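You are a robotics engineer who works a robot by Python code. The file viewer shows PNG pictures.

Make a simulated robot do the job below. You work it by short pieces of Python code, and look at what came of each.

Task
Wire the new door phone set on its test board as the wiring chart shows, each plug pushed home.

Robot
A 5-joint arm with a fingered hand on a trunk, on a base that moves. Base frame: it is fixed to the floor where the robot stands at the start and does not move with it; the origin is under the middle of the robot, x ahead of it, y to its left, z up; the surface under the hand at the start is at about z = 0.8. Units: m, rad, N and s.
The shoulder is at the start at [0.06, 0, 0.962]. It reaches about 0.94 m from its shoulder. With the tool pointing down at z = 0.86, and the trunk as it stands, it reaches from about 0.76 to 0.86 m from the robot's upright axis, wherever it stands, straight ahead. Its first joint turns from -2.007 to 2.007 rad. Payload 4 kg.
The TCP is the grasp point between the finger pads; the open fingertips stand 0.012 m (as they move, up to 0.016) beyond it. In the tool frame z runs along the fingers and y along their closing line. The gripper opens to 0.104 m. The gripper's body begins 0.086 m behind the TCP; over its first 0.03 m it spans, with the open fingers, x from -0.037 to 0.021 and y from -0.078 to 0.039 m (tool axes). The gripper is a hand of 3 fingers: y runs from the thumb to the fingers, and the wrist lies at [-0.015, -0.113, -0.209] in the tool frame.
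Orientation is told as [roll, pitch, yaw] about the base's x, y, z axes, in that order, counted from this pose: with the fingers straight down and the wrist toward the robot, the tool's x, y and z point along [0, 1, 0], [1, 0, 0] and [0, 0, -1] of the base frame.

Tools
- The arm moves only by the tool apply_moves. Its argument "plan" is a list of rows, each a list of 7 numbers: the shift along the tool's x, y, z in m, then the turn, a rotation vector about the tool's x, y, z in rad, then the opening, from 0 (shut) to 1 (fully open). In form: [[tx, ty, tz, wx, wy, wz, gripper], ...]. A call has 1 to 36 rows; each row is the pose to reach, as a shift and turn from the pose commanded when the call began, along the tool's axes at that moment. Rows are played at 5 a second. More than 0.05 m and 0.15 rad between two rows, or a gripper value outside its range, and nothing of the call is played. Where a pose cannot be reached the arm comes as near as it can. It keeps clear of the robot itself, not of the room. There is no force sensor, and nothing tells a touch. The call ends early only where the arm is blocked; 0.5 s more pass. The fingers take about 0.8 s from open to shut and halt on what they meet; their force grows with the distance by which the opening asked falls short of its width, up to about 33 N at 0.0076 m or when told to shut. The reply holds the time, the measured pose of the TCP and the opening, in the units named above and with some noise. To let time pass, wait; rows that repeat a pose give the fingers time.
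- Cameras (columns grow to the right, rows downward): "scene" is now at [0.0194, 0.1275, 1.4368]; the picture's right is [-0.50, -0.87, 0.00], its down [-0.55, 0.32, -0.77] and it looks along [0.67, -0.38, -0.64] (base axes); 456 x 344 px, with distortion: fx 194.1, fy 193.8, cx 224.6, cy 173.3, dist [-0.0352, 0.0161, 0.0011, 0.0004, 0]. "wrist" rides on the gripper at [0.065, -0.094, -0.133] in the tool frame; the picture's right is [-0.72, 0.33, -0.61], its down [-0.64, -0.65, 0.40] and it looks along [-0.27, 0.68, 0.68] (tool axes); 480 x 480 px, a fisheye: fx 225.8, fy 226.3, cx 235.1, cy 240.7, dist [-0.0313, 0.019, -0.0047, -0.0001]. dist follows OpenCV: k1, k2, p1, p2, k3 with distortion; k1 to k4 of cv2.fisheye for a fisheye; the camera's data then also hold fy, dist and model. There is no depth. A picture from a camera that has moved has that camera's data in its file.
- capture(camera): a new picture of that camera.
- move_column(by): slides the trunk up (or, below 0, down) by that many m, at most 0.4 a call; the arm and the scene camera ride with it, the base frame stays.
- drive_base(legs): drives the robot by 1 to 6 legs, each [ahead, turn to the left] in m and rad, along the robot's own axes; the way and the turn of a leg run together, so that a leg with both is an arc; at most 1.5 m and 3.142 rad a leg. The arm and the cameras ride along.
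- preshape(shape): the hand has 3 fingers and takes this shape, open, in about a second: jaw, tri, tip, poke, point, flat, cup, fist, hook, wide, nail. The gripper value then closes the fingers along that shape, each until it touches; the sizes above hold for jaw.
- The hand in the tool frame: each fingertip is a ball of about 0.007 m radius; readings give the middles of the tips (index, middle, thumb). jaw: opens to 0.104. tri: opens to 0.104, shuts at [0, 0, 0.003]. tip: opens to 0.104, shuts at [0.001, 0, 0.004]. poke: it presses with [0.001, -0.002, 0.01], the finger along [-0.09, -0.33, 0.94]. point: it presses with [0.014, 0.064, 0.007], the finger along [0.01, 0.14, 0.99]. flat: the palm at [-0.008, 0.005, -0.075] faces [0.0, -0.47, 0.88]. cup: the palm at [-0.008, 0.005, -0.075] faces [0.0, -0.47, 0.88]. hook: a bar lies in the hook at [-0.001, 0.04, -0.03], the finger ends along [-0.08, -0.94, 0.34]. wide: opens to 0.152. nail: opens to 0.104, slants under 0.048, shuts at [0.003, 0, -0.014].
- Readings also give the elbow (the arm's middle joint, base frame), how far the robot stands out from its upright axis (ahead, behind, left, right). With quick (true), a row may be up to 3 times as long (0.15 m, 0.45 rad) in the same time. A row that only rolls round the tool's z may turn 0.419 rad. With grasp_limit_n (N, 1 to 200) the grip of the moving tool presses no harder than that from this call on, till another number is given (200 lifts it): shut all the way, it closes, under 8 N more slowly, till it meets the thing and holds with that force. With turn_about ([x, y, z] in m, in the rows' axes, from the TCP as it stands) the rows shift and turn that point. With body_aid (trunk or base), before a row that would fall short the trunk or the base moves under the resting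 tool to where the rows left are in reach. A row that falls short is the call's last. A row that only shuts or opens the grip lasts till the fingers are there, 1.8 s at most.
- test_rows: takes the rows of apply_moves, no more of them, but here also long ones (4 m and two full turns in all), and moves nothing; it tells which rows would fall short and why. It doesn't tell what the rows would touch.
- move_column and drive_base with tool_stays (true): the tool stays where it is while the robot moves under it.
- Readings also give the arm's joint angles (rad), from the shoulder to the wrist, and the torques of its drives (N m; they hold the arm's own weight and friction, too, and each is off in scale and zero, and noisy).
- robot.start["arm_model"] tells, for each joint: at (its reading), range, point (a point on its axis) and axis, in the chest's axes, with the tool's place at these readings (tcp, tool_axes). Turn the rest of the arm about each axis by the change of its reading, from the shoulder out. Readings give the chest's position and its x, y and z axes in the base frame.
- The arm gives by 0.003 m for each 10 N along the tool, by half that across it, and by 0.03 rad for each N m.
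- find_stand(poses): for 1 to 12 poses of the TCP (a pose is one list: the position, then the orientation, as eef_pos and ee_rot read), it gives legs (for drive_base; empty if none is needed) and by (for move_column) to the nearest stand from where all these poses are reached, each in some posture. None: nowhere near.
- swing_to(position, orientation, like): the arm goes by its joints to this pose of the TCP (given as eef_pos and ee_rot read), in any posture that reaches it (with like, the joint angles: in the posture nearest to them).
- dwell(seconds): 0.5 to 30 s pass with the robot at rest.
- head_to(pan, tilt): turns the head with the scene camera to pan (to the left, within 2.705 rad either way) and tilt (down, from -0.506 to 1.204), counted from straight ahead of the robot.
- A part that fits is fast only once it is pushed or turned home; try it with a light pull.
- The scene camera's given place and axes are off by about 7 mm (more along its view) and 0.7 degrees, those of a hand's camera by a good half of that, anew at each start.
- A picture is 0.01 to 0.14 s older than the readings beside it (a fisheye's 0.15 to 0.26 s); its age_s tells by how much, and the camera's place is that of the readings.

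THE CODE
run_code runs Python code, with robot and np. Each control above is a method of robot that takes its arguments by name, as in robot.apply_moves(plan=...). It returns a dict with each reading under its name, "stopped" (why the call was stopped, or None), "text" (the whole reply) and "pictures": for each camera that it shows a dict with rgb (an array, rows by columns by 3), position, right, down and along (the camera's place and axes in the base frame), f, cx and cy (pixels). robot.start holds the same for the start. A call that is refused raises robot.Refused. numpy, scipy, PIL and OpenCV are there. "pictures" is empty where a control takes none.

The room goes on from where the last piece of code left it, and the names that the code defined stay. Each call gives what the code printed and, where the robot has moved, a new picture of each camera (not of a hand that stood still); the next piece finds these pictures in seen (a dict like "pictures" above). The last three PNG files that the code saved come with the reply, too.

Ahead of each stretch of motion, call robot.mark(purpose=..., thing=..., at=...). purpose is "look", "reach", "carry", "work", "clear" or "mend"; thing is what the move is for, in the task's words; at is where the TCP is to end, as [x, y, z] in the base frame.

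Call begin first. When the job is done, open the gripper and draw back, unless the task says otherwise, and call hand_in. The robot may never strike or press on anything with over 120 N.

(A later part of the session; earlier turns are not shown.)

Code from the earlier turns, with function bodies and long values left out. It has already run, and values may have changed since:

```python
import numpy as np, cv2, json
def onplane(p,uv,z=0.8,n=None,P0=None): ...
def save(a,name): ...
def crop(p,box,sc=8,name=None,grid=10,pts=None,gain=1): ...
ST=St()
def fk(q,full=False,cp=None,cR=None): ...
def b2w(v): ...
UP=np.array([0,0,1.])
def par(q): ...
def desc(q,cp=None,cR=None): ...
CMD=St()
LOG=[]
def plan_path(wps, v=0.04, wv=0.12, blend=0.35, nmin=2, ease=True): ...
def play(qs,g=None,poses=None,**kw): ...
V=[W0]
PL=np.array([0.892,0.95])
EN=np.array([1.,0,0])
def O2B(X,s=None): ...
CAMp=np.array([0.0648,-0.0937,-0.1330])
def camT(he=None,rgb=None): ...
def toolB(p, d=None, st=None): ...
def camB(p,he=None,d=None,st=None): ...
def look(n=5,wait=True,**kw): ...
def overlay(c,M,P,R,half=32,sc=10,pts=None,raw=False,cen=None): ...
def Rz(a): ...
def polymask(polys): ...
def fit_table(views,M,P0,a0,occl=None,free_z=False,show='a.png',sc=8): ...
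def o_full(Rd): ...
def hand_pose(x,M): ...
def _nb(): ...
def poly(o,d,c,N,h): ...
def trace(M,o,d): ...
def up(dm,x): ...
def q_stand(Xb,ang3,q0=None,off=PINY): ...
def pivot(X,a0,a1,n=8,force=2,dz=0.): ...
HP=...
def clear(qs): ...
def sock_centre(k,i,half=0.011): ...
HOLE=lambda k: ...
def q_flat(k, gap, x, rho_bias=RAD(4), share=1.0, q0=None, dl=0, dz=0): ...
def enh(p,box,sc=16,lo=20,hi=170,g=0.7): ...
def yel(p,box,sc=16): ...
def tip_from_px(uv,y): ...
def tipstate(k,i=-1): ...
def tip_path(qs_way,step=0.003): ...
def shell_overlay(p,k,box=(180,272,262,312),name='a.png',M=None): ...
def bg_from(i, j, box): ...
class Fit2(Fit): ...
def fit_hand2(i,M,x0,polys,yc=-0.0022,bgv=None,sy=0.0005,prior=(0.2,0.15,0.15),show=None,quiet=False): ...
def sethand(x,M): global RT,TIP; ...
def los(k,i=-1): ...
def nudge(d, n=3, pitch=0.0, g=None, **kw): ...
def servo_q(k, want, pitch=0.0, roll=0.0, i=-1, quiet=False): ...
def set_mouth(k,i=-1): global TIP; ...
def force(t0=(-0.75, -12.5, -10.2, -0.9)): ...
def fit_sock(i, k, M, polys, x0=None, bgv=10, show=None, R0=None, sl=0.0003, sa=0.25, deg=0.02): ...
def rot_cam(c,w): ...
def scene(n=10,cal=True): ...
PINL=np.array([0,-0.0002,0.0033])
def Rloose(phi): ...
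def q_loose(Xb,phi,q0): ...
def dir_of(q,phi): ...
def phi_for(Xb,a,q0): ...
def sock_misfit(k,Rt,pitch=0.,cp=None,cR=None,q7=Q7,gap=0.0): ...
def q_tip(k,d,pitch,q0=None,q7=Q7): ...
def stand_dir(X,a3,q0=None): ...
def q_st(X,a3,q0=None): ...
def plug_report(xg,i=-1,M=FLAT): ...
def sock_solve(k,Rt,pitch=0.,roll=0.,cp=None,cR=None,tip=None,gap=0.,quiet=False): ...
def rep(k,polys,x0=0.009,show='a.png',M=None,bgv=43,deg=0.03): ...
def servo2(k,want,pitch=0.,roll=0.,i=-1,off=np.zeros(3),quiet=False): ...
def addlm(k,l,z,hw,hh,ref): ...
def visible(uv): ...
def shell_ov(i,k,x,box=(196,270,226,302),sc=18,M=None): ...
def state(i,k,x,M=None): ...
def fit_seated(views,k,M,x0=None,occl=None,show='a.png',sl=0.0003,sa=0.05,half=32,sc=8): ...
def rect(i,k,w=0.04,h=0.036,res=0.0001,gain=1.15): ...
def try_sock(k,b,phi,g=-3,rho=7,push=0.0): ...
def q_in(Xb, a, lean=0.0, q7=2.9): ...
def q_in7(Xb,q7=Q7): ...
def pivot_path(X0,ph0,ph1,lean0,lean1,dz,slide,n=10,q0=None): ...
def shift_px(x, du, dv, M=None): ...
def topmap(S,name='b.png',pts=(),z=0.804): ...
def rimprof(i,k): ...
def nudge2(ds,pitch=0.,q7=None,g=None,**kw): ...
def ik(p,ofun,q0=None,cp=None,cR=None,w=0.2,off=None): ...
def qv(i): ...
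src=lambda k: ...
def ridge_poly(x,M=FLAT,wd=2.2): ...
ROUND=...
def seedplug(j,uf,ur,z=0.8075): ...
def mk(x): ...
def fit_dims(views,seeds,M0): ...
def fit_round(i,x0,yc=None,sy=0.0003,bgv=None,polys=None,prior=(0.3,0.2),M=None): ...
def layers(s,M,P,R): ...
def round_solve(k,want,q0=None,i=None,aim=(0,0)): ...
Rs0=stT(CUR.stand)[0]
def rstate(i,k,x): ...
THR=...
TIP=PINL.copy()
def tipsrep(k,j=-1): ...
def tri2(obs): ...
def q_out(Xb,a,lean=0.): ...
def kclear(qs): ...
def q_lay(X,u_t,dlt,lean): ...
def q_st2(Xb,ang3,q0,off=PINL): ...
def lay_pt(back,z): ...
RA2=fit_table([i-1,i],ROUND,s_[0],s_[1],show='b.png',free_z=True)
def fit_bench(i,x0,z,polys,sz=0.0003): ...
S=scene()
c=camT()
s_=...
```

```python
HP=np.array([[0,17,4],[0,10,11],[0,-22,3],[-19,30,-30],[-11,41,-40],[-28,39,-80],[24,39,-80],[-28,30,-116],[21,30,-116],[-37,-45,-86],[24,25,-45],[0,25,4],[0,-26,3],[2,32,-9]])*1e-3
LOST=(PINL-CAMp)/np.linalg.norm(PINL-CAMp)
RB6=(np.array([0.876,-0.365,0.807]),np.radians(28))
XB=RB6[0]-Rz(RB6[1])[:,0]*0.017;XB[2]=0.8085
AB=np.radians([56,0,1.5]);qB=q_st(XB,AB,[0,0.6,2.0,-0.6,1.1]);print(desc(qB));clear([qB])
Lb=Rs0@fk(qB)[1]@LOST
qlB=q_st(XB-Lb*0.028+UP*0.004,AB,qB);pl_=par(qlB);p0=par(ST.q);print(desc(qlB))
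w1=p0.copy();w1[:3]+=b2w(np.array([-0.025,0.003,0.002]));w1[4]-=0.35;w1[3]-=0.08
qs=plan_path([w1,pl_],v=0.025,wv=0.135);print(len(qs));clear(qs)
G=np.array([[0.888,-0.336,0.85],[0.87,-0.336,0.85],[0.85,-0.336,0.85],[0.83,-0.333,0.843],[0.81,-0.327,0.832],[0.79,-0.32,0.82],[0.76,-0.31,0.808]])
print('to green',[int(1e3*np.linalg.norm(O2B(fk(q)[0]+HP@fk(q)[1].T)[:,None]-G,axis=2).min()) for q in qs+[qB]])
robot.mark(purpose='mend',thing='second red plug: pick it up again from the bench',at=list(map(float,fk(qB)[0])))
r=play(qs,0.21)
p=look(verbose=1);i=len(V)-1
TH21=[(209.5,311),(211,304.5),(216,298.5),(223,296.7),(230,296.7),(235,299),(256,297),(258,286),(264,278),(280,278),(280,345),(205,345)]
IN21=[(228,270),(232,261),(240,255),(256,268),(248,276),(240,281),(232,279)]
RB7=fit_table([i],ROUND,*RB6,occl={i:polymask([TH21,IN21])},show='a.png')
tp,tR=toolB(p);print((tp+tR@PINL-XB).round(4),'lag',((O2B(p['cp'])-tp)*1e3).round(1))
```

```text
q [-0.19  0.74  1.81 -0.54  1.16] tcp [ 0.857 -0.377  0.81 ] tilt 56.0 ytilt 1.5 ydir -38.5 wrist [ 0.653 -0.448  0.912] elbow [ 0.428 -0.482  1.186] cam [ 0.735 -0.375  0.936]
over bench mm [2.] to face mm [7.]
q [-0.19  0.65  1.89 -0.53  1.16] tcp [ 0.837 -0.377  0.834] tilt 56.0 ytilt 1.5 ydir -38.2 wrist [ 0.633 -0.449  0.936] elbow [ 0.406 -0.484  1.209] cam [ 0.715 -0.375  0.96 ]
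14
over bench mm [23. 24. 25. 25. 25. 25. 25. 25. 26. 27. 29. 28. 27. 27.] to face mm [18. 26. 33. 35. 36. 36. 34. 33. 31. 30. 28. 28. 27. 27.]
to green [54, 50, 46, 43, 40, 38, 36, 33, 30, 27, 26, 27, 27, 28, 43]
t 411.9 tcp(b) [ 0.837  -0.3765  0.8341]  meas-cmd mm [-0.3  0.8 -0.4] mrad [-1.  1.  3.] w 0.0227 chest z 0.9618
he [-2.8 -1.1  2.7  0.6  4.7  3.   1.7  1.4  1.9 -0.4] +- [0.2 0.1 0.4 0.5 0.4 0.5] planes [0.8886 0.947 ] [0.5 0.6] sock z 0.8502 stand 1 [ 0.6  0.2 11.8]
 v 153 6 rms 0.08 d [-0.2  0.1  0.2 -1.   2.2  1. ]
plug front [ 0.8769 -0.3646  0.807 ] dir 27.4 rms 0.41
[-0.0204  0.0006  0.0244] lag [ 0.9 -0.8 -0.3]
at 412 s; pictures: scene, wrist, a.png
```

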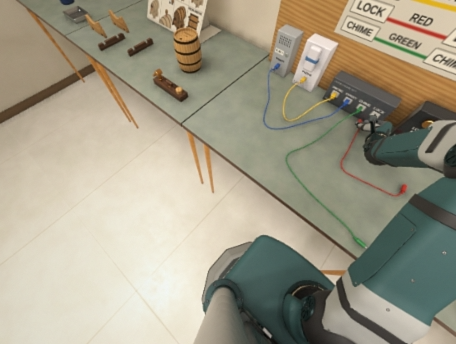

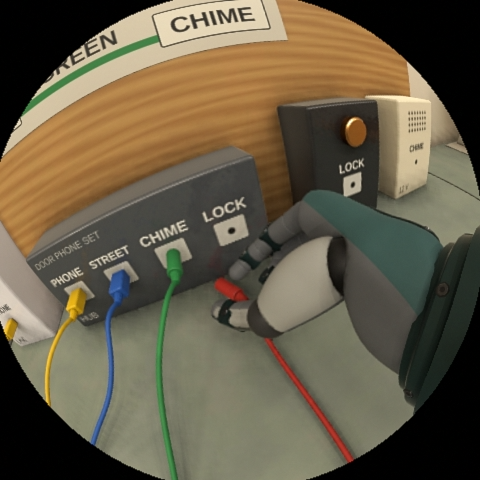

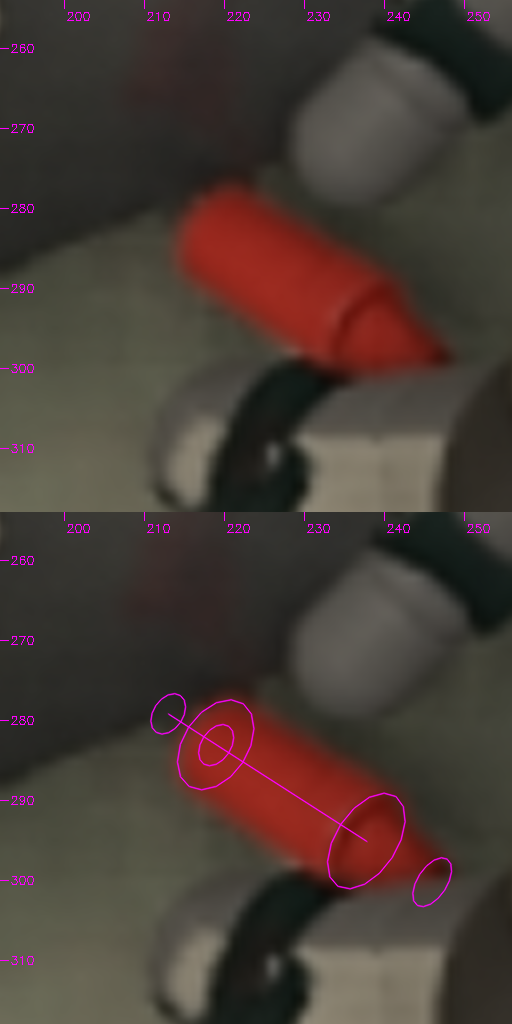

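```python
XB=RB7[0]-Rz(RB7[1])[:,0]*0.017;XB[2]=0.809
off=np.array([0.0005,0.0,0])
qg=q_st(XB+off,AB,qB)
wm=par(qg);wm[:3]+=b2w(np.array([-0.002,0.0,0.016]))
qs=plan_path([wm,par(qg)],v=0.013,wv=0.1);print(len(qs));clear(qs)
qd=[q_st(XB+off+np.array([-0.001*s,0,-0.0035*s]),AB,qB) for s in (0.5,1.0)]
r=play(qs+[qg]+qd,[0.21]*(len(qs)-1)+[0.2,0.0,0,0],grasp_limit_n=2.5)
p=look(verbose=0);i=len(V)-1
tp,tR=toolB(p);t=p['tips'];print((tp+tR@PINL).round(4),XB.round(4),ST.r['fingertips'],'index z %.4f thumb z %.4f'%((tp+tR@t[0])[2],(tp+tR@t[2])[2]),ST.r['joint torques'],LOG[-2][7])
xb=fit_bench(i,np.r_[0,-0.0006,0.0045,AB[0],-0.05],0.8073,[THR]);plug_report(xb,M=ROUND)
save(overlay(camT(rgb=p['rgb']*1.8),*hand_pose(xb,ROUND),raw=True),'a.png')
```

```text
5
over bench mm [25. 21. 14.  6.  3.] to face mm [22. 13.  7.  6.  6.]
t 415.1 tcp(b) [ 0.8596 -0.3768  0.8102]  meas-cmd mm [2.5 0.  2.9] mrad [ 0. -2.  2.] w 0.0115 chest z 0.9619
[ 0.8612 -0.372   0.8087] [ 0.8618 -0.3725  0.809 ] [[0.0008, 0.012, 0.0043], [-0.0095, -0.0028, -0.0519], [0.0019, -0.0126, 0.0022]] index z 0.8091 thumb z 0.8106 [-1.09, -9.79, 0.13, -6.36, 0.1, -0.16, -0.1] [-0.36, -11.41, -0.16, -8.16, 0.07, -1.12, 0.07]
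v 154 grip mm [-0.2  0.6  5.6] phi 56.5 gam -14.1 rms 0.31 tip px [205.79 280.07] pinch in plug [-16.9   0.3   1.4]
plug front [ 0.8747 -0.3618  0.8073] dir 38.3 pitch -0.0 roll -1.6 pinch [ 0.8612 -0.372   0.8087] pinch in plug [-16.9   0.3   1.4]
at 416 s; pictures: scene, wrist, a.png
```

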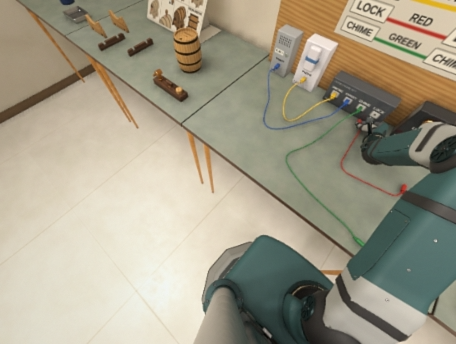

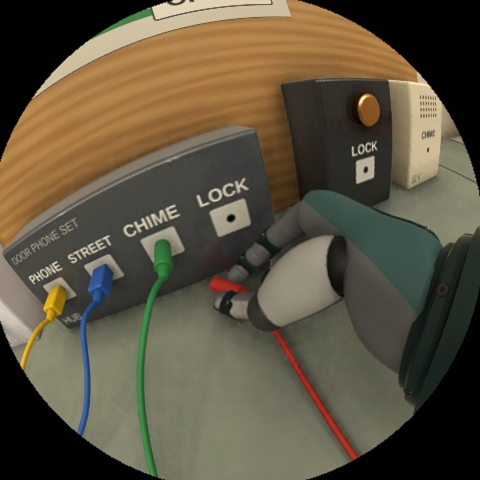

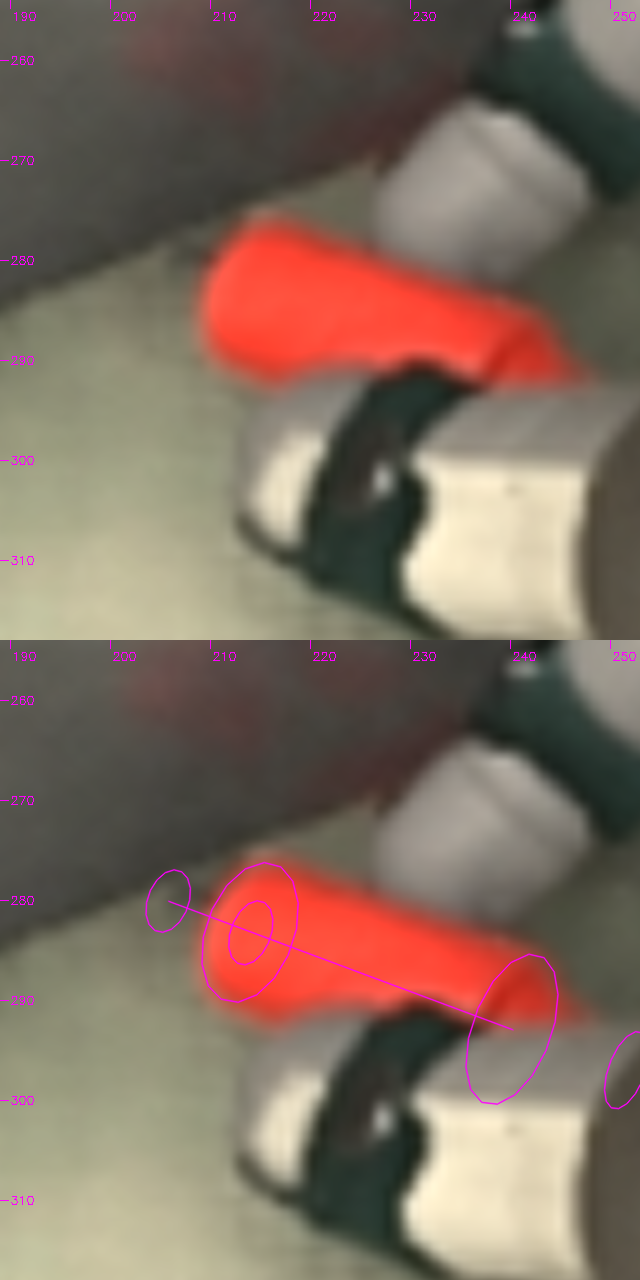

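```python
X0=np.array([0.8605,-0.3722,0.8062])
qs=[];q=qB
for ph in (52,46,44,48,54,58):
    q=q_st(X0,np.radians([ph,0,0.5]),q);qs.append(q)
clear(qs)
r=play(qs,0.0,grasp_limit_n=2.5)
p=look(verbose=0,wait=False);i=len(V)-1
tp,tR=toolB(p);t=p['tips'];print((tp+tR@PINL).round(4),ST.r['fingertips'],'index z %.4f thumb z %.4f'%((tp+tR@t[0])[2],(tp+tR@t[2])[2]),ST.r['joint torques'])
xb=fit_bench(i,np.r_[0,0.0,0.0045,np.radians(58),-0.05],0.8076,[THR]);plug_report(xb,M=ROUND)
save(overlay(camT(rgb=p['rgb']*1.8),*hand_pose(xb,ROUND),raw=True),'a.png')
```

```text
over bench mm [-0. -1. -1. -1. -0.  0.] to face mm [7. 6. 5. 6. 8. 8.]
t 417.2 tcp(b) [ 0.8563 -0.3748  0.8091]  meas-cmd mm [0.1 1.8 1.1] mrad [ 5. -1.  3.] w 0.0115 chest z 0.9619
[ 0.8601 -0.3708  0.8082] [[0.0008, 0.012, 0.0043], [-0.0095, -0.0028, -0.0519], [0.0003, -0.0139, 0.0027]] index z 0.8085 thumb z 0.8086 [-1.52, -10.21, 0.33, -6.96, 0.16, -0.2, -0.09]
v 155 grip mm [ 0.2 -0.2  4.7] phi 57.3 gam -10.3 rms 0.27 tip px [204.71 281.83] pinch in plug [-16.3  -0.2   0.6]
plug front [ 0.8722 -0.3598  0.8076] dir 41.5 pitch -0.1 roll -0.8 pinch [ 0.8601 -0.3708  0.8082] pinch in plug [-16.3  -0.2   0.6]
at 417 s; pictures: scene, wrist, a.png
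```

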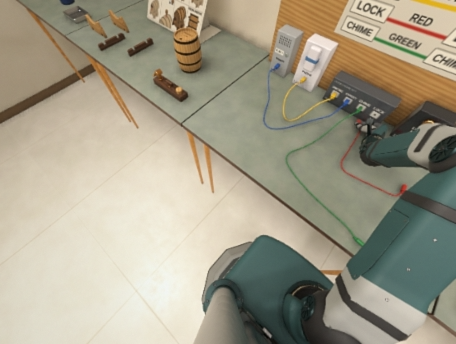

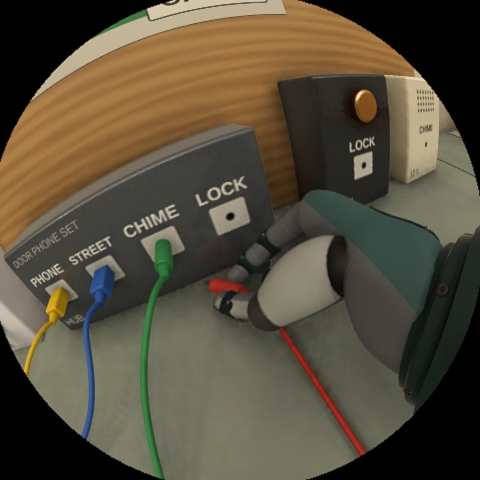

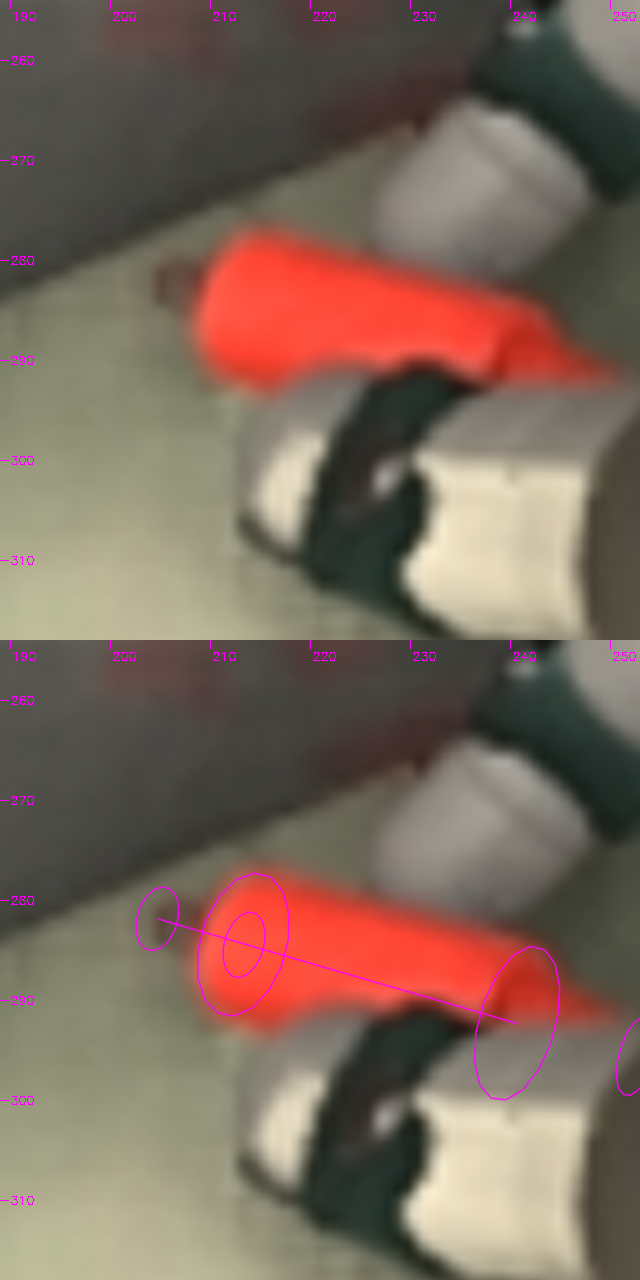

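```python
q1_=q_st(X0+UP*0.0008,np.radians([58,0,0.5]),qs[-1]);q2_=q_st(X0+np.array([-0.001,-0.001,0.004]),np.radians([58,0,0.5]),qs[-1]);q3_=q_st(X0+np.array([-0.003,-0.002,0.009]),np.radians([58,0,0.5]),qs[-1])
r=play([qs[-1],q1_,q2_,q3_],0.0,grasp_limit_n=20)
p=look(verbose=0,wait=False);i=len(V)-1
tp,tR=toolB(p);t=p['tips'];print((tp+tR@PINL).round(4),ST.r['fingertips'],ST.r['joint torques'])
x_=fit_round(i,xb,yc=-0.0004,sy=0.0001,polys=[THR]);plug_report(x_,M=ROUND)
save(overlay(camT(rgb=p['rgb']*1.8),*hand_pose(x_,ROUND),raw=True),'a.png')
```

```text
t 418.6 tcp(b) [ 0.8526 -0.3771  0.8164]  meas-cmd mm [-0.5  1.5 -0.6] mrad [0. 2. 2.] w 0.0091 chest z 0.9618
[ 0.8564 -0.3737  0.8154] [[0.001, 0.0101, 0.0036], [-0.0085, -0.0017, -0.0589], [-0.0004, -0.012, 0.0024]] [-0.82, -12.16, 0.41, -9.46, 0.04, -1.05, 0.1]
v 156 grip mm [-1.8 -0.4  5.3] phi 57.7 gam -0.9 rms 0.32 tip px [203.86 287.36] pinch in plug [-15.7  -0.2   2.6]
plug front [ 0.8663 -0.3614  0.8129] dir 50.3 pitch 0.4 roll -0.3 pinch [ 0.8564 -0.3737  0.8154] pinch in plug [-15.7  -0.2   2.6]
at 419 s; pictures: scene, wrist, a.png
```

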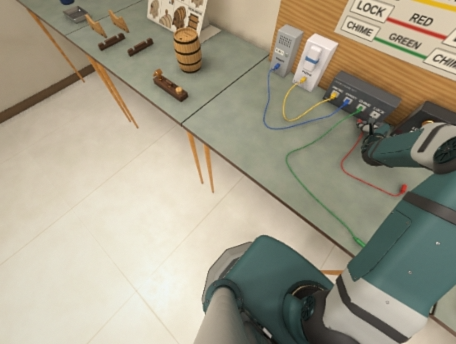

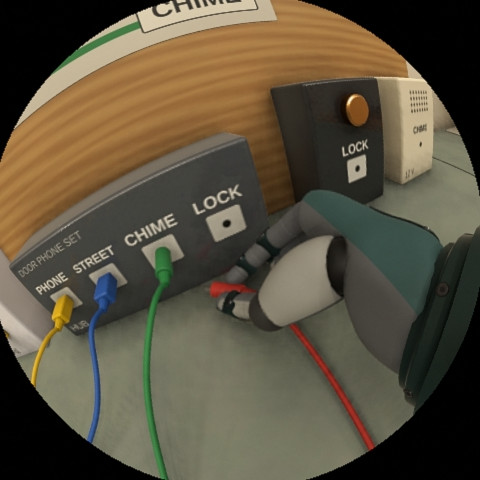

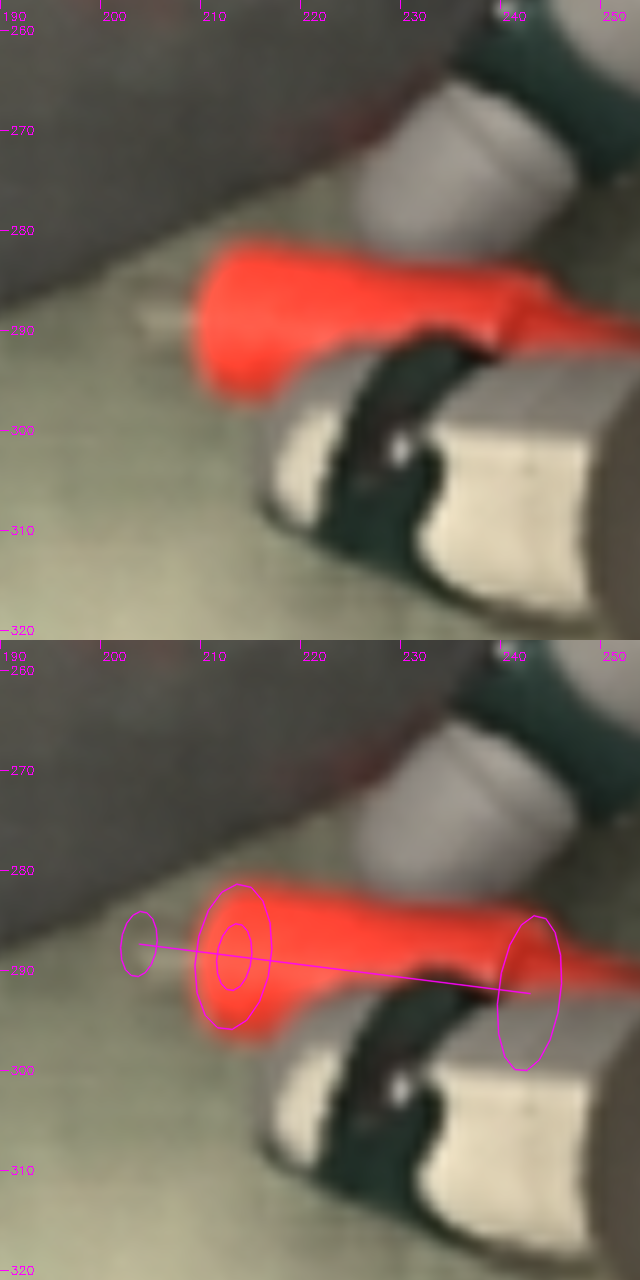

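```python
X1=np.array([0.8565,-0.3745,0.8050])
qs=[q_st(X1+UP*h,np.radians([ph,0,0.0]),q3_) for h,ph in ((0.005,57),(0.0015,55),(0.0,55),(0.0,58))];clear(qs)
r=play(qs,0.0,grasp_limit_n=1.5)
p=look(verbose=0,wait=False);i=len(V)-1
tp,tR=toolB(p);t=p['tips'];print((tp+tR@PINL).round(4),ST.r['fingertips'],'index z %.4f thumb z %.4f'%((tp+tR@t[0])[2],(tp+tR@t[2])[2]),ST.r['joint torques'])
xb=fit_bench(i,np.r_[0,0.0,0.0045,np.radians(58),0.0],0.8076,[THR]);plug_report(xb,M=ROUND)
save(overlay(camT(rgb=p['rgb']*1.8),*hand_pose(xb,ROUND),raw=True),'a.png')
```

```text
over bench mm [ 4.  0. -1. -1.] to face mm [12. 12. 12. 12.]
t 419.9 tcp(b) [ 0.852  -0.3777  0.8101]  meas-cmd mm [-0.2  1.2  3.4] mrad [-1. -3.  6.] w 0.0103 chest z 0.9619
[ 0.8565 -0.3739  0.808 ] [[0.0014, 0.0113, 0.0038], [-0.0081, -0.0025, -0.0532], [0.0016, -0.0125, 0.0029]] index z 0.8089 thumb z 0.8096 [-1.03, -9.4, 0.1, -6.36, 0.12, -0.09, -0.07]
v 157 grip mm [ 0.4 -0.8  4.7] phi 57.8 gam -4.9 rms 0.32 tip px [202.88 284.49] pinch in plug [-16.4  -0.8   0.4]
plug front [ 0.8673 -0.3615  0.8077] dir 46.2 pitch 0.1 roll -0.0 pinch [ 0.8565 -0.3739  0.808 ] pinch in plug [-16.4  -0.8   0.4]
at 420 s; pictures: scene, wrist, a.png
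```

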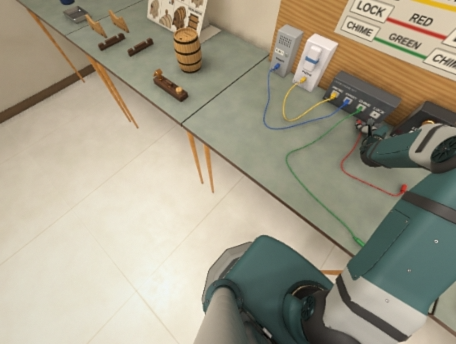

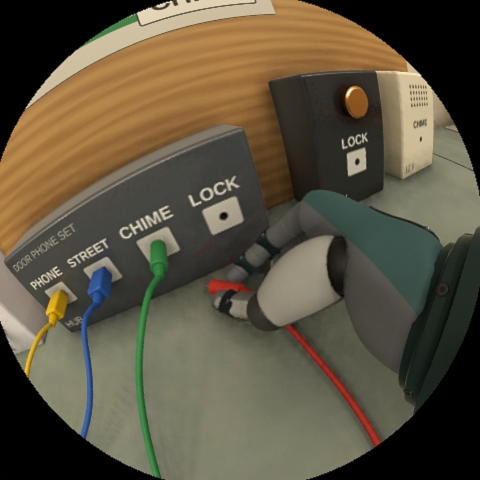

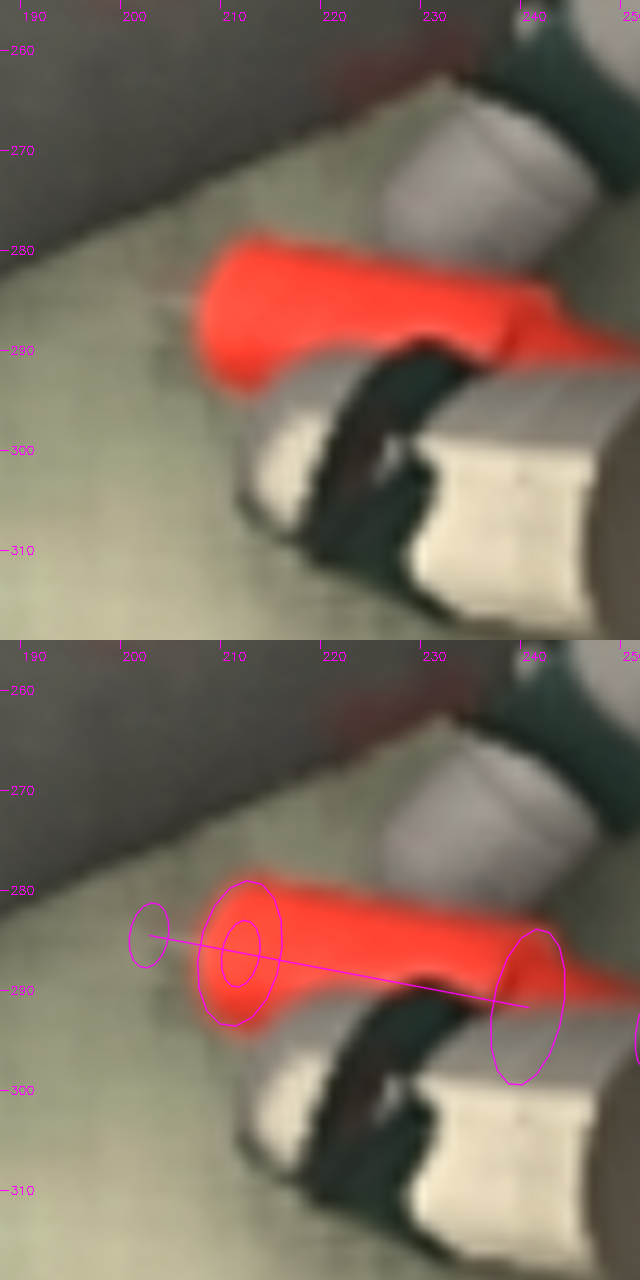

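```python
q1_=q_st(X1+UP*0.0003,np.radians([58,0,0.0]),qs[-1])
r=play([q1_,q1_],0.0,grasp_limit_n=18)
p=look(verbose=0,wait=False);i=len(V)-1
tp,tR=toolB(p);t=p['tips'];print((tp+tR@PINL).round(4),ST.r['fingertips'],'index z %.4f thumb z %.4f'%((tp+tR@t[0])[2],(tp+tR@t[2])[2]),ST.r['joint torques'])
xb=fit_bench(i,xb,0.8076,[THR]);plug_report(xb,M=ROUND)
x_=fit_round(i,xb,yc=-0.0006,sy=0.0001,polys=[THR]);plug_report(x_,M=ROUND)
save(np.hstack([enh(V[j],(196,258,256,320),sc=7,lo=0,hi=200) for j in (149,156,i)]),'a.png')
```

```text
t 420.8 tcp(b) [ 0.8523 -0.3776  0.8101]  meas-cmd mm [0.1 1.3 3.1] mrad [-4. -1.  2.] w 0.0094 chest z 0.9618
[ 0.8568 -0.3738  0.8081] [[0.0015, 0.0098, 0.0036], [-0.0081, -0.0026, -0.0557], [0.0019, -0.0112, 0.0023]] index z 0.8092 thumb z 0.8103 [-0.55, -10.37, 0.26, -6.31, 0.06, -0.29, -0.06]
v 158 grip mm [ 0.1 -0.9  4.4] phi 57.8 gam -3.3 rms 0.50 tip px [202.96 285.37] pinch in plug [-15.9  -0.8   0.5]
plug front [ 0.8669 -0.3614  0.8076] dir 47.8 pitch 0.2 roll 0.0 pinch [ 0.8568 -0.3738  0.8081] pinch in plug [-15.9  -0.8   0.5]
v 158 grip mm [-0.1 -0.6  4.8] phi 56.9 gam -2.5 rms 0.50 tip px [202.75 285.35] pinch in plug [-16.1  -0.5   0.9]
plug front [ 0.8672 -0.3614  0.8075] dir 48.6 pitch 1.0 roll 0.1 pinch [ 0.8568 -0.3738  0.8081] pinch in plug [-16.1  -0.5   0.9]
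at 421 s; pictures: scene, wrist, a.png
```

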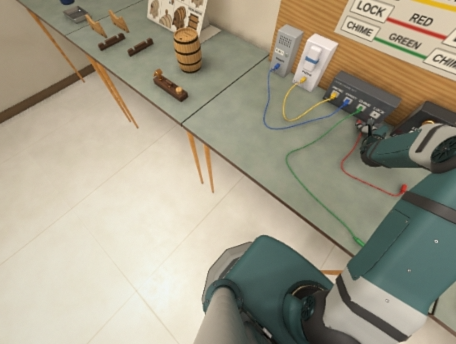

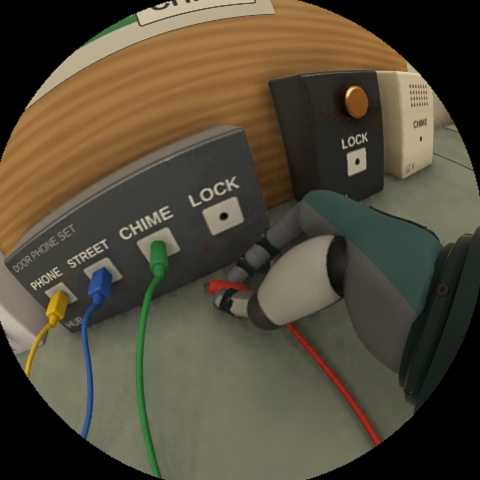

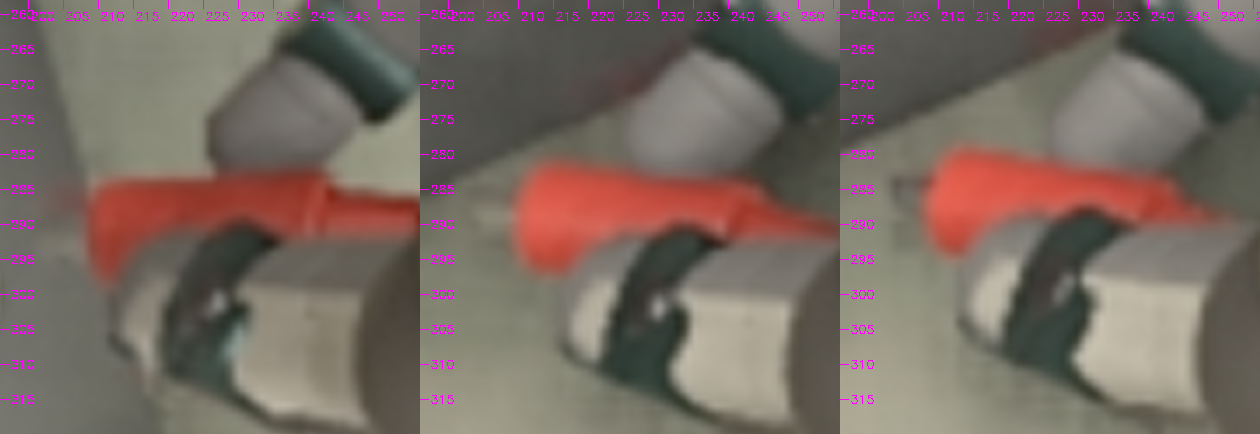

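```python
xg=np.r_[-0.001,-0.0007,0.0048,np.radians(57.5),np.radians(-1.5),0];sethand(xg,ROUND)
qe=round_solve('hL',-EN*0.012+np.array([0,0.0,0.0005]));pe=par(qe);p0=par(ik(CMD.p,o_full(CMD.R),CMD.q)[0]);print(desc(qe))
w1=p0.copy();w1[:3]+=b2w(np.array([-0.012,-0.01,0.036]));w1[4]+=0.2;w1[3]+=0.06
w2=pe.copy();w2[:3]+=b2w(np.array([-0.01,0.003,0.003]));w2[4]-=0.25
qs=plan_path([w1,w2,pe],v=0.016,wv=0.13);print(len(qs));clear(qs)
tips=np.array([O2B(fk(q)[0]+fk(q)[1]@TIP) for q in qs]);print('tip to face',((PL[0]-tips[:,0])*1e3).round(0),'tip to green',(np.linalg.norm(tips[:,None]-G,axis=2).min(1)*1e3).round(0))
robot.mark(purpose='carry',thing='second red plug to hub LOCK',at=list(map(float,fk(qe)[0])))
r=play(qs,0.0)
p=look(verbose=1);i=len(V)-1;print(ST.r['fingertips']);iL=i
T0=np.array(ST.r['joint torques'])[[0,1,3,5]];print('T0',T0)
x_=fit_round(i,xg,yc=-0.0007,sy=0.0001,bgv=149,polys=[THR])
d,L=rstate(i,'hL',x_)
save(overlay(camT(rgb=p['rgb']*1.5),*hand_pose(x_,ROUND),raw=True),'a.png')
save(shell_ov(i,'hL',x_,box=(180,274,226,308),M=ROUND),'b.png')
```

```text
q [-0.204  0.59   1.788 -0.012  2.561] e 0.0000 over bench 17
q [-0.2   0.59  1.79 -0.01  2.56] tcp [ 0.846 -0.398  0.851] tilt 60.6 ytilt -63.8 ydir -87.3 wrist [ 0.658 -0.437  0.993] elbow [ 0.39  -0.484  1.223] cam [ 0.765 -0.47   0.99 ]
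13
over bench mm [ 6. 20. 28. 29. 28. 27. 26. 25. 25. 24. 21. 18. 17.] to face mm [15. 20. 25. 28. 30. 32. 35. 37. 38. 38. 36. 32. 30.]
tip to face [18. 22. 25. 25. 25. 24. 24. 23. 23. 22. 18. 14. 12.] tip to green [44. 35. 33. 34. 36. 38. 40. 43. 46. 49. 52. 55. 57.]
t 423.7 tcp(b) [ 0.8443 -0.3962  0.8514]  meas-cmd mm [-1.7  1.7 -0. ] mrad [ 1. -1.  1.] w 0.0082 chest z 0.9618
he [-2.8 -1.3  2.9 -0.5  5.   2.7  1.   1.7  2.5 -0.1] +- [0.2 0.1 0.4 0.4 0.4 0.5] planes [0.8887 0.9471] [0.5 0.6] sock z 0.8500 stand 1 [ 0.7  0.4 11.6]
 v 159 5 rms 0.07 d [-0.1 -0.4 -0.5 -1.7 -0.2 -0.3]
[[0.0023, 0.0096, 0.0029], [-0.0084, -0.0022, -0.0587], [0.0011, -0.0121, 0.0026]]
T0 [ -0.51 -11.09 -10.05  -0.85]
v 159 grip mm [-0.6 -0.7  5.4] phi 58.3 gam -1.1 rms 0.52 tip px [202.65 286.94] pinch in plug [-16.5  -0.5   1.6]
tip-hole [-12.67   1.14   0.02] yaw 1.0 pitch up -0.0 off los [  9.41 -14.84] los [ 1.    0.65 -1.17] hole px [190.37 283.79] tip px [202.65 286.94] pinch-hole [-38.5  -1.    0.3]
at 424 s; pictures: scene, wrist, a.png, b.png
```

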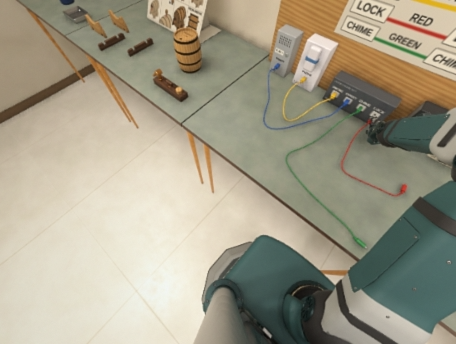

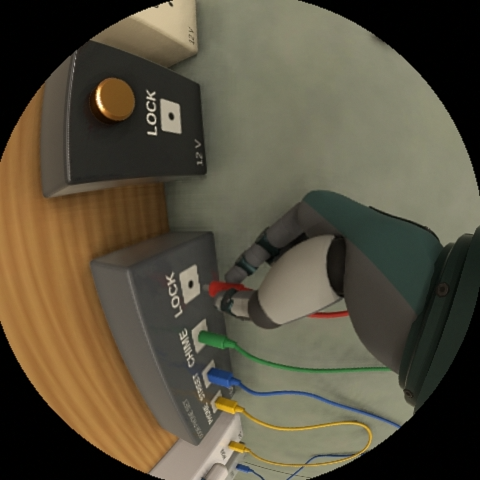

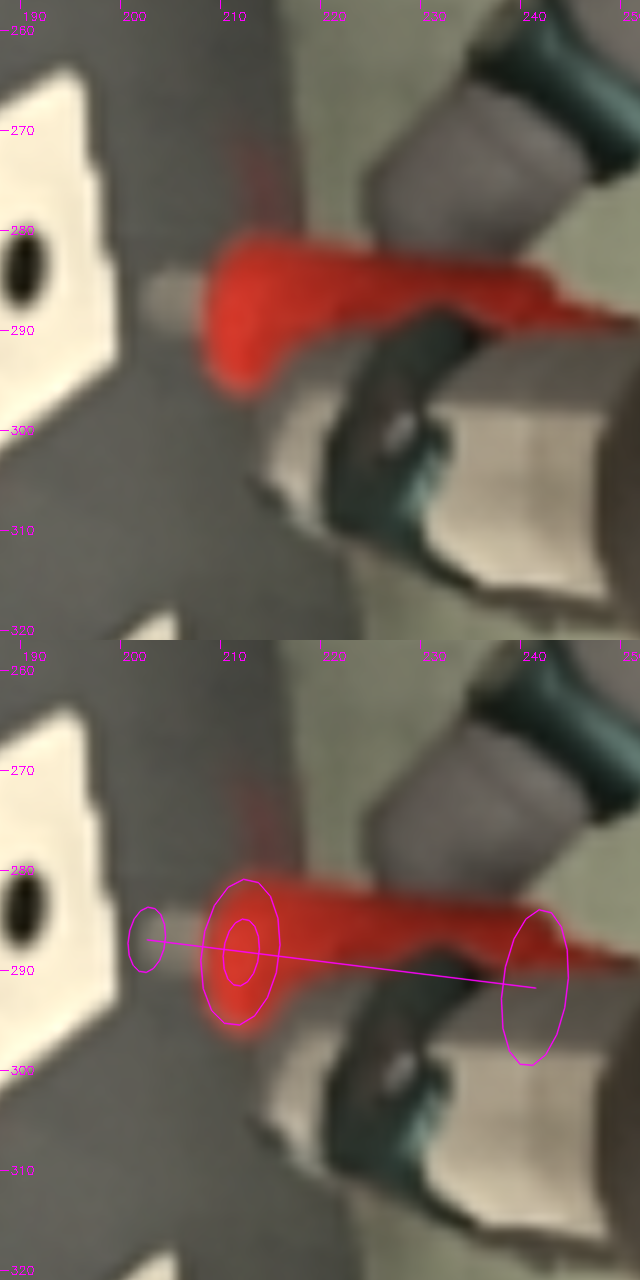

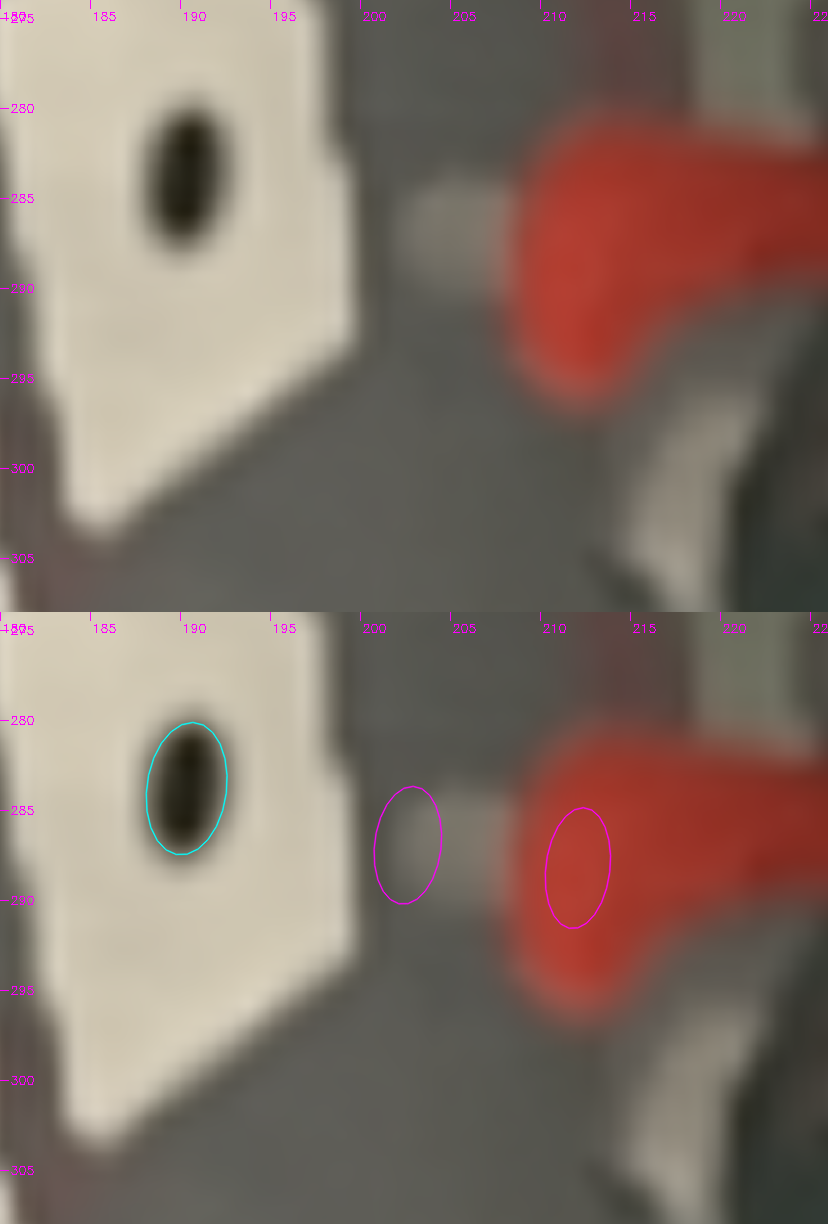

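```python
c_=sock_centre('hL',iL,half=0.007);print(((c_[0]-HOLE('hL'))*1e3).round(2),c_[1:])
xg=x_.copy();d,L=rstate(iL,'hL',xg);tipsrep('hL')
robot.mark(purpose='work',thing='second red plug into hub LOCK',at=list(map(float,CMD.p+b2w(EN*0.021))))
r=nudge2(np.array([[3.5,-0.2,0],[7.0,-0.3,0.1],[9.0,-0.3,0.1],[9.7,-0.3,0.1]])*1e-3,g=0.0)
p=look(verbose=0);i=len(V)-1
d,L=rstate(i,'hL',xg);print(force(T0));tipsrep('hL')
x_=fit_round(i,xg,yc=xg[1],sy=0.0001,bgv=iL,polys=[THR]);rstate(i,'hL',x_);sethand(xg,ROUND)
save(shell_ov(i,'hL',x_,box=(186,272,226,302),M=ROUND),'b.png')
```

```text
[0.   0.04 0.02] (np.float64(5.67573108416455), np.float64(5.593754260776503))
tip-hole [-12.67   1.14   0.02] yaw 1.0 pitch up -0.0 off los [  9.41 -14.84] los [ 1.    0.65 -1.17] hole px [190.37 283.79] tip px [202.65 286.94] pinch-hole [-38.5  -1.    0.3]
PINL [-38.5  -1.    0.3] index [-37.3  -7.2  -7.5] thumb [-38.8   3.1  11.5] line left of axis -2.8 lag [ 1.4 -0.7  0.5]
t 425.4 tcp(b) [ 0.8545 -0.3975  0.8513]  meas-cmd mm [-1.1  0.7 -0.2] mrad [-0. -1.  7.] w 0.0079 chest z 0.9618
tip-hole [-1.95  0.8   0.12] yaw 1.0 pitch up 0.0 off los [ 2.2 -2.4] los [ 1.    0.72 -1.29] hole px [200.67 285.72] tip px [202.66 286.94] pinch-hole [-27.7  -1.3   0.4]
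[-1.3  0.3  1. ]
PINL [-27.7  -1.3   0.4] index [-26.6  -6.3  -8.4] thumb [-27.    1.7  10.9] line left of axis -2.6 lag [ 0.4 -0.6  0.5]
v 160 grip mm [-0.8 -0.7  5.7] phi 60.9 gam -5.3 rms 0.63 tip px [204.16 286.4 ] pinch in plug [-16.7  -0.7   1.9]
tip-hole [-1.93  1.31 -2.09] yaw 1.5 pitch up -4.9 off los [ 2.69 -4.58] los [ 1.    0.72 -1.29] hole px [200.67 285.72] tip px [204.16 286.4 ] pinch-hole [-27.7  -1.3   0.4]
at 426 s; pictures: scene, wrist, b.png
```

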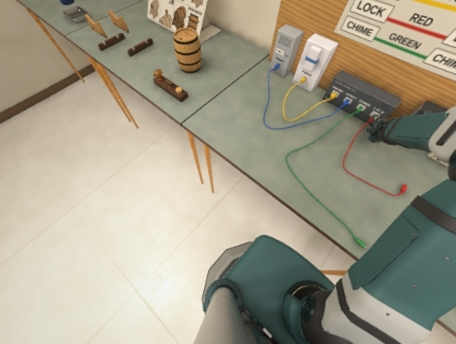

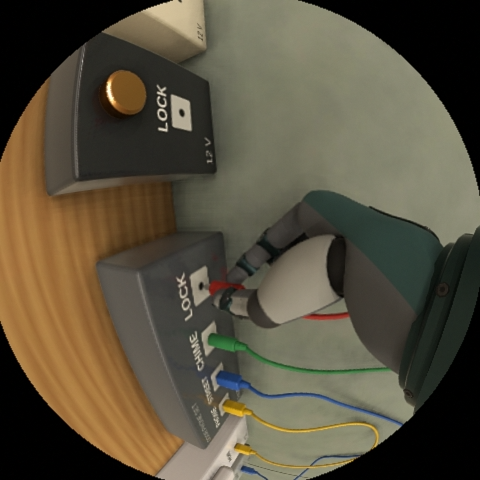

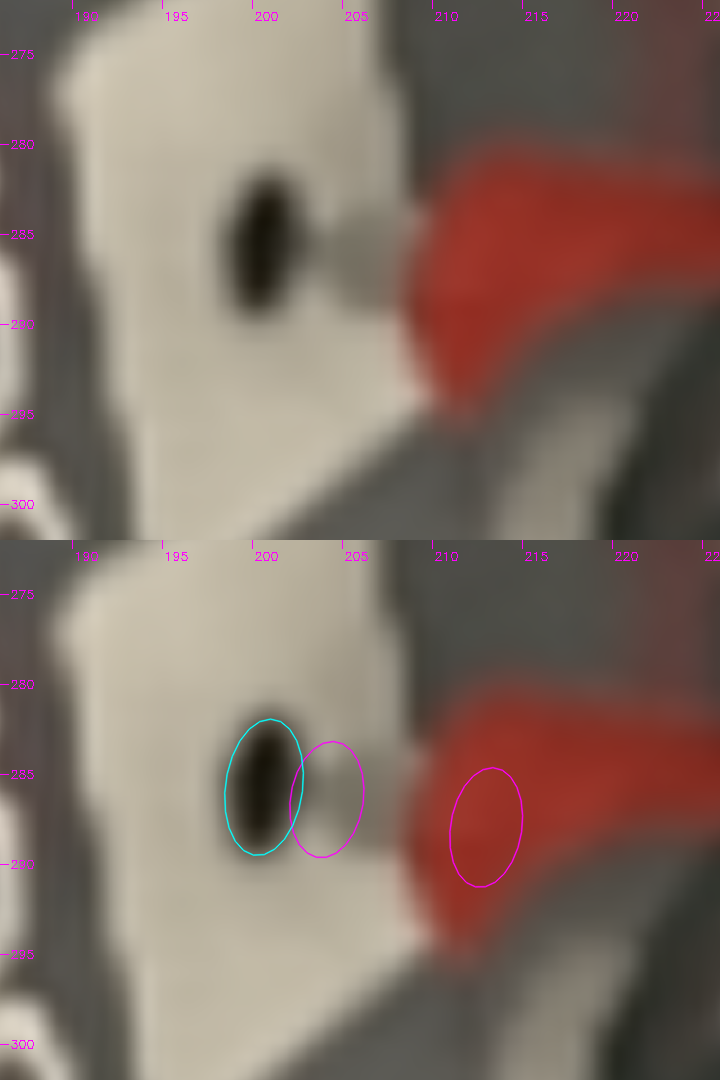

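```python
print(ST.r['fingertips'])
def redness(j):
    g=np.asarray(V[j]['rgb'],np.float32);return (g[...,0]-0.5*(g[...,1]+g[...,2]))
ims=[]
for j in (158,159,160):
    im=enh(V[j],(196,262,256,310),sc=8,lo=0,hi=170)
    ims.append(im)
    rr=redness(j);e=[]
    for x in (214,218,222,238,241):
        col=rr[272:292,x];top=col.max();k=np.argmax(col>top/2);e.append(round(272+k-1+(top/2-col[k-1])/(col[k]-col[k-1]),2))
    f=[]
    for y in (283,288,293):
        row=rr[y,202:218];top=row.max();k=np.argmax(row>top/2);f.append(round(202+k-1+(top/2-row[k-1])/(row[k]-row[k-1]),2))
    col=rr[285:305,211];top=col.max();k=len(col)-1-np.argmax(col[::-1]>top/2);b=285+k+(col[k]-top/2)/(col[k]-col[k+1])
    g=[]
    for y in (285,286):
        row=rr[y,236:252];top=row[:4].mean();k=np.argmax(row<top/2);g.append(round(236+k-1+(row[k-1]-top/2)/(row[k-1]-row[k]),2))
    print(j,'top',e,'front',f,'bottom %.2f'%b,'rear',g)
save(np.hstack(ims),'a.png')
```

```text
[[0.0009, 0.0099, 0.0037], [-0.0084, -0.0022, -0.0587], [0.0022, -0.011, 0.0031]]
158 top [np.float64(279.46), np.float64(279.85), np.float64(280.66), np.float64(283.12), np.float64(283.35)] front [np.float64(209.39), np.float64(208.16), np.float64(209.22)] bottom 293.61 rear [np.float64(243.65), np.float64(244.15)]
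159 top [np.float64(280.72), np.float64(281.04), np.float64(281.5), np.float64(283.55), np.float64(283.57)] front [np.float64(209.82), np.float64(208.28), np.float64(208.71)] bottom 295.76 rear [np.float64(243.75), np.float64(244.42)]
160 top [np.float64(280.42), np.float64(280.89), np.float64(280.83), np.float64(283.76), np.float64(284.23)] front [np.float64(210.16), np.float64(208.57), np.float64(208.86)] bottom 294.71 rear [np.float64(243.33), np.float64(243.94)]
at 426 s; pictures: a.png
```

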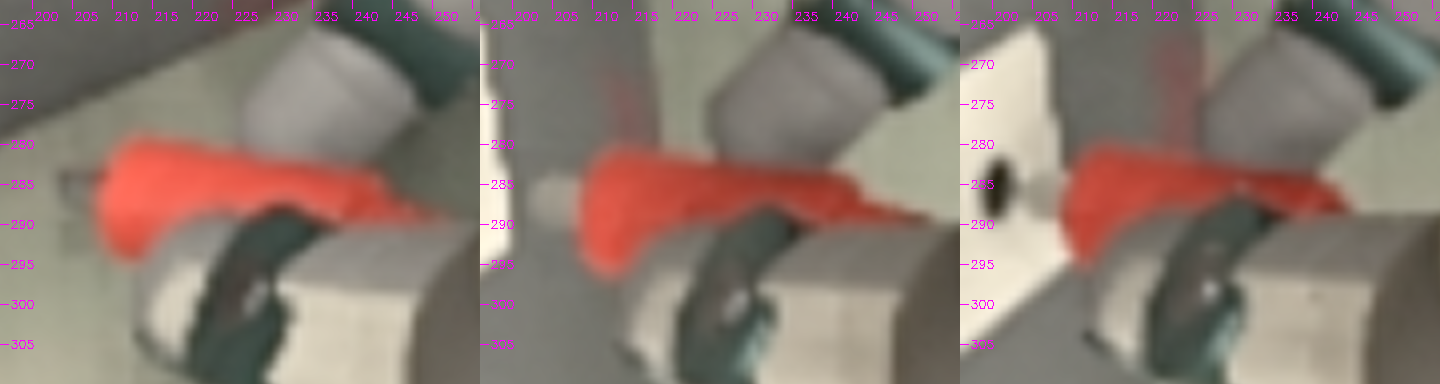

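```python
x_=fit_round(i,xg,yc=xg[1],sy=0.0001,bgv=iL,polys=[THR],prior=(0.01,0.2));d,L=rstate(i,'hL',x_);xg=x_.copy()
dz=float(np.clip(-d[2]*1e3-0.4,0.3,1.3));dl_=float(np.clip(-d[1]*1e3*0.6,-0.8,0.3));print(dl_,dz)
r=nudge2(np.array([[0.4,dl_,dz],[1.6,dl_,dz],[3.2,dl_,dz],[4.8,dl_,dz]])*1e-3,g=0.0)
p=look(verbose=0,free=False,wait=False);i=len(V)-1
d,L=rstate(i,'hL',xg);print(force(T0),ST.r['fingertips']);tipsrep('hL')
xk=fit_sock(i,'hL',ROUND,[THR],x0=[0.002,0,0,0,0,0],bgv=iL,show='a.png',sl=0.0005)
x_=fit_round(i,xg,yc=xg[1],sy=0.0001,bgv=iL,polys=[THR],prior=(0.02,0.2))
```

```text
v 160 grip mm [-1.  -0.7  5.6] phi 58.3 gam -3.5 rms 0.65 tip px [203.43 286.38] pinch in plug [-16.4  -0.6   2.1]
tip-hole [-2.02  0.76 -0.97] yaw -0.0 pitch up -2.1 off los [ 2.22 -3.59] los [ 1.    0.72 -1.29] hole px [200.67 285.72] tip px [203.43 286.38] pinch-hole [-27.7  -1.3   0.4]
-0.4566870938758516 0.5723628134620243
t 427.0 tcp(b) [ 0.8596 -0.3982  0.8514]  meas-cmd mm [-0.8  0.5 -0.7] mrad [-2. -3.  6.] w 0.0080 chest z 0.9618
tip-hole [ 1.3   0.21 -0.78] yaw 0.1 pitch up -2.1 off los [-0.78  0.95] los [ 1.    0.76 -1.33] hole px [204.18 286.75] tip px [203.43 286.38] pinch-hole [-24.4  -2.    0.5]
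[-1.1  0.3  0.9] [[0.0011, 0.0113, 0.0049], [-0.0084, -0.0022, -0.0587], [0.0017, -0.011, 0.0028]]
PINL [-24.4  -2.    0.5] index [-22.1  -7.   -9.7] thumb [-24.2   1.3  11. ] line left of axis -2.9 lag [ 1.9 -0.4  0.9]
v 161 depth 0.8 off l,z [0.4 0.1] roll,pitch(+down),yaw [-0.  -0.1  0.5] rms 0.62 pinch in plug [-15.2   1.7   1.5] pinch-hole [-23.6  -1.3   1.8]
v 161 grip mm [-1.2 -0.7  5.3] phi 58.5 gam -2.0 rms 0.61 tip px [203.56 287.11] pinch in plug [-16.1  -0.5   2.1]
at 427 s; pictures: scene, wrist, a.png
```

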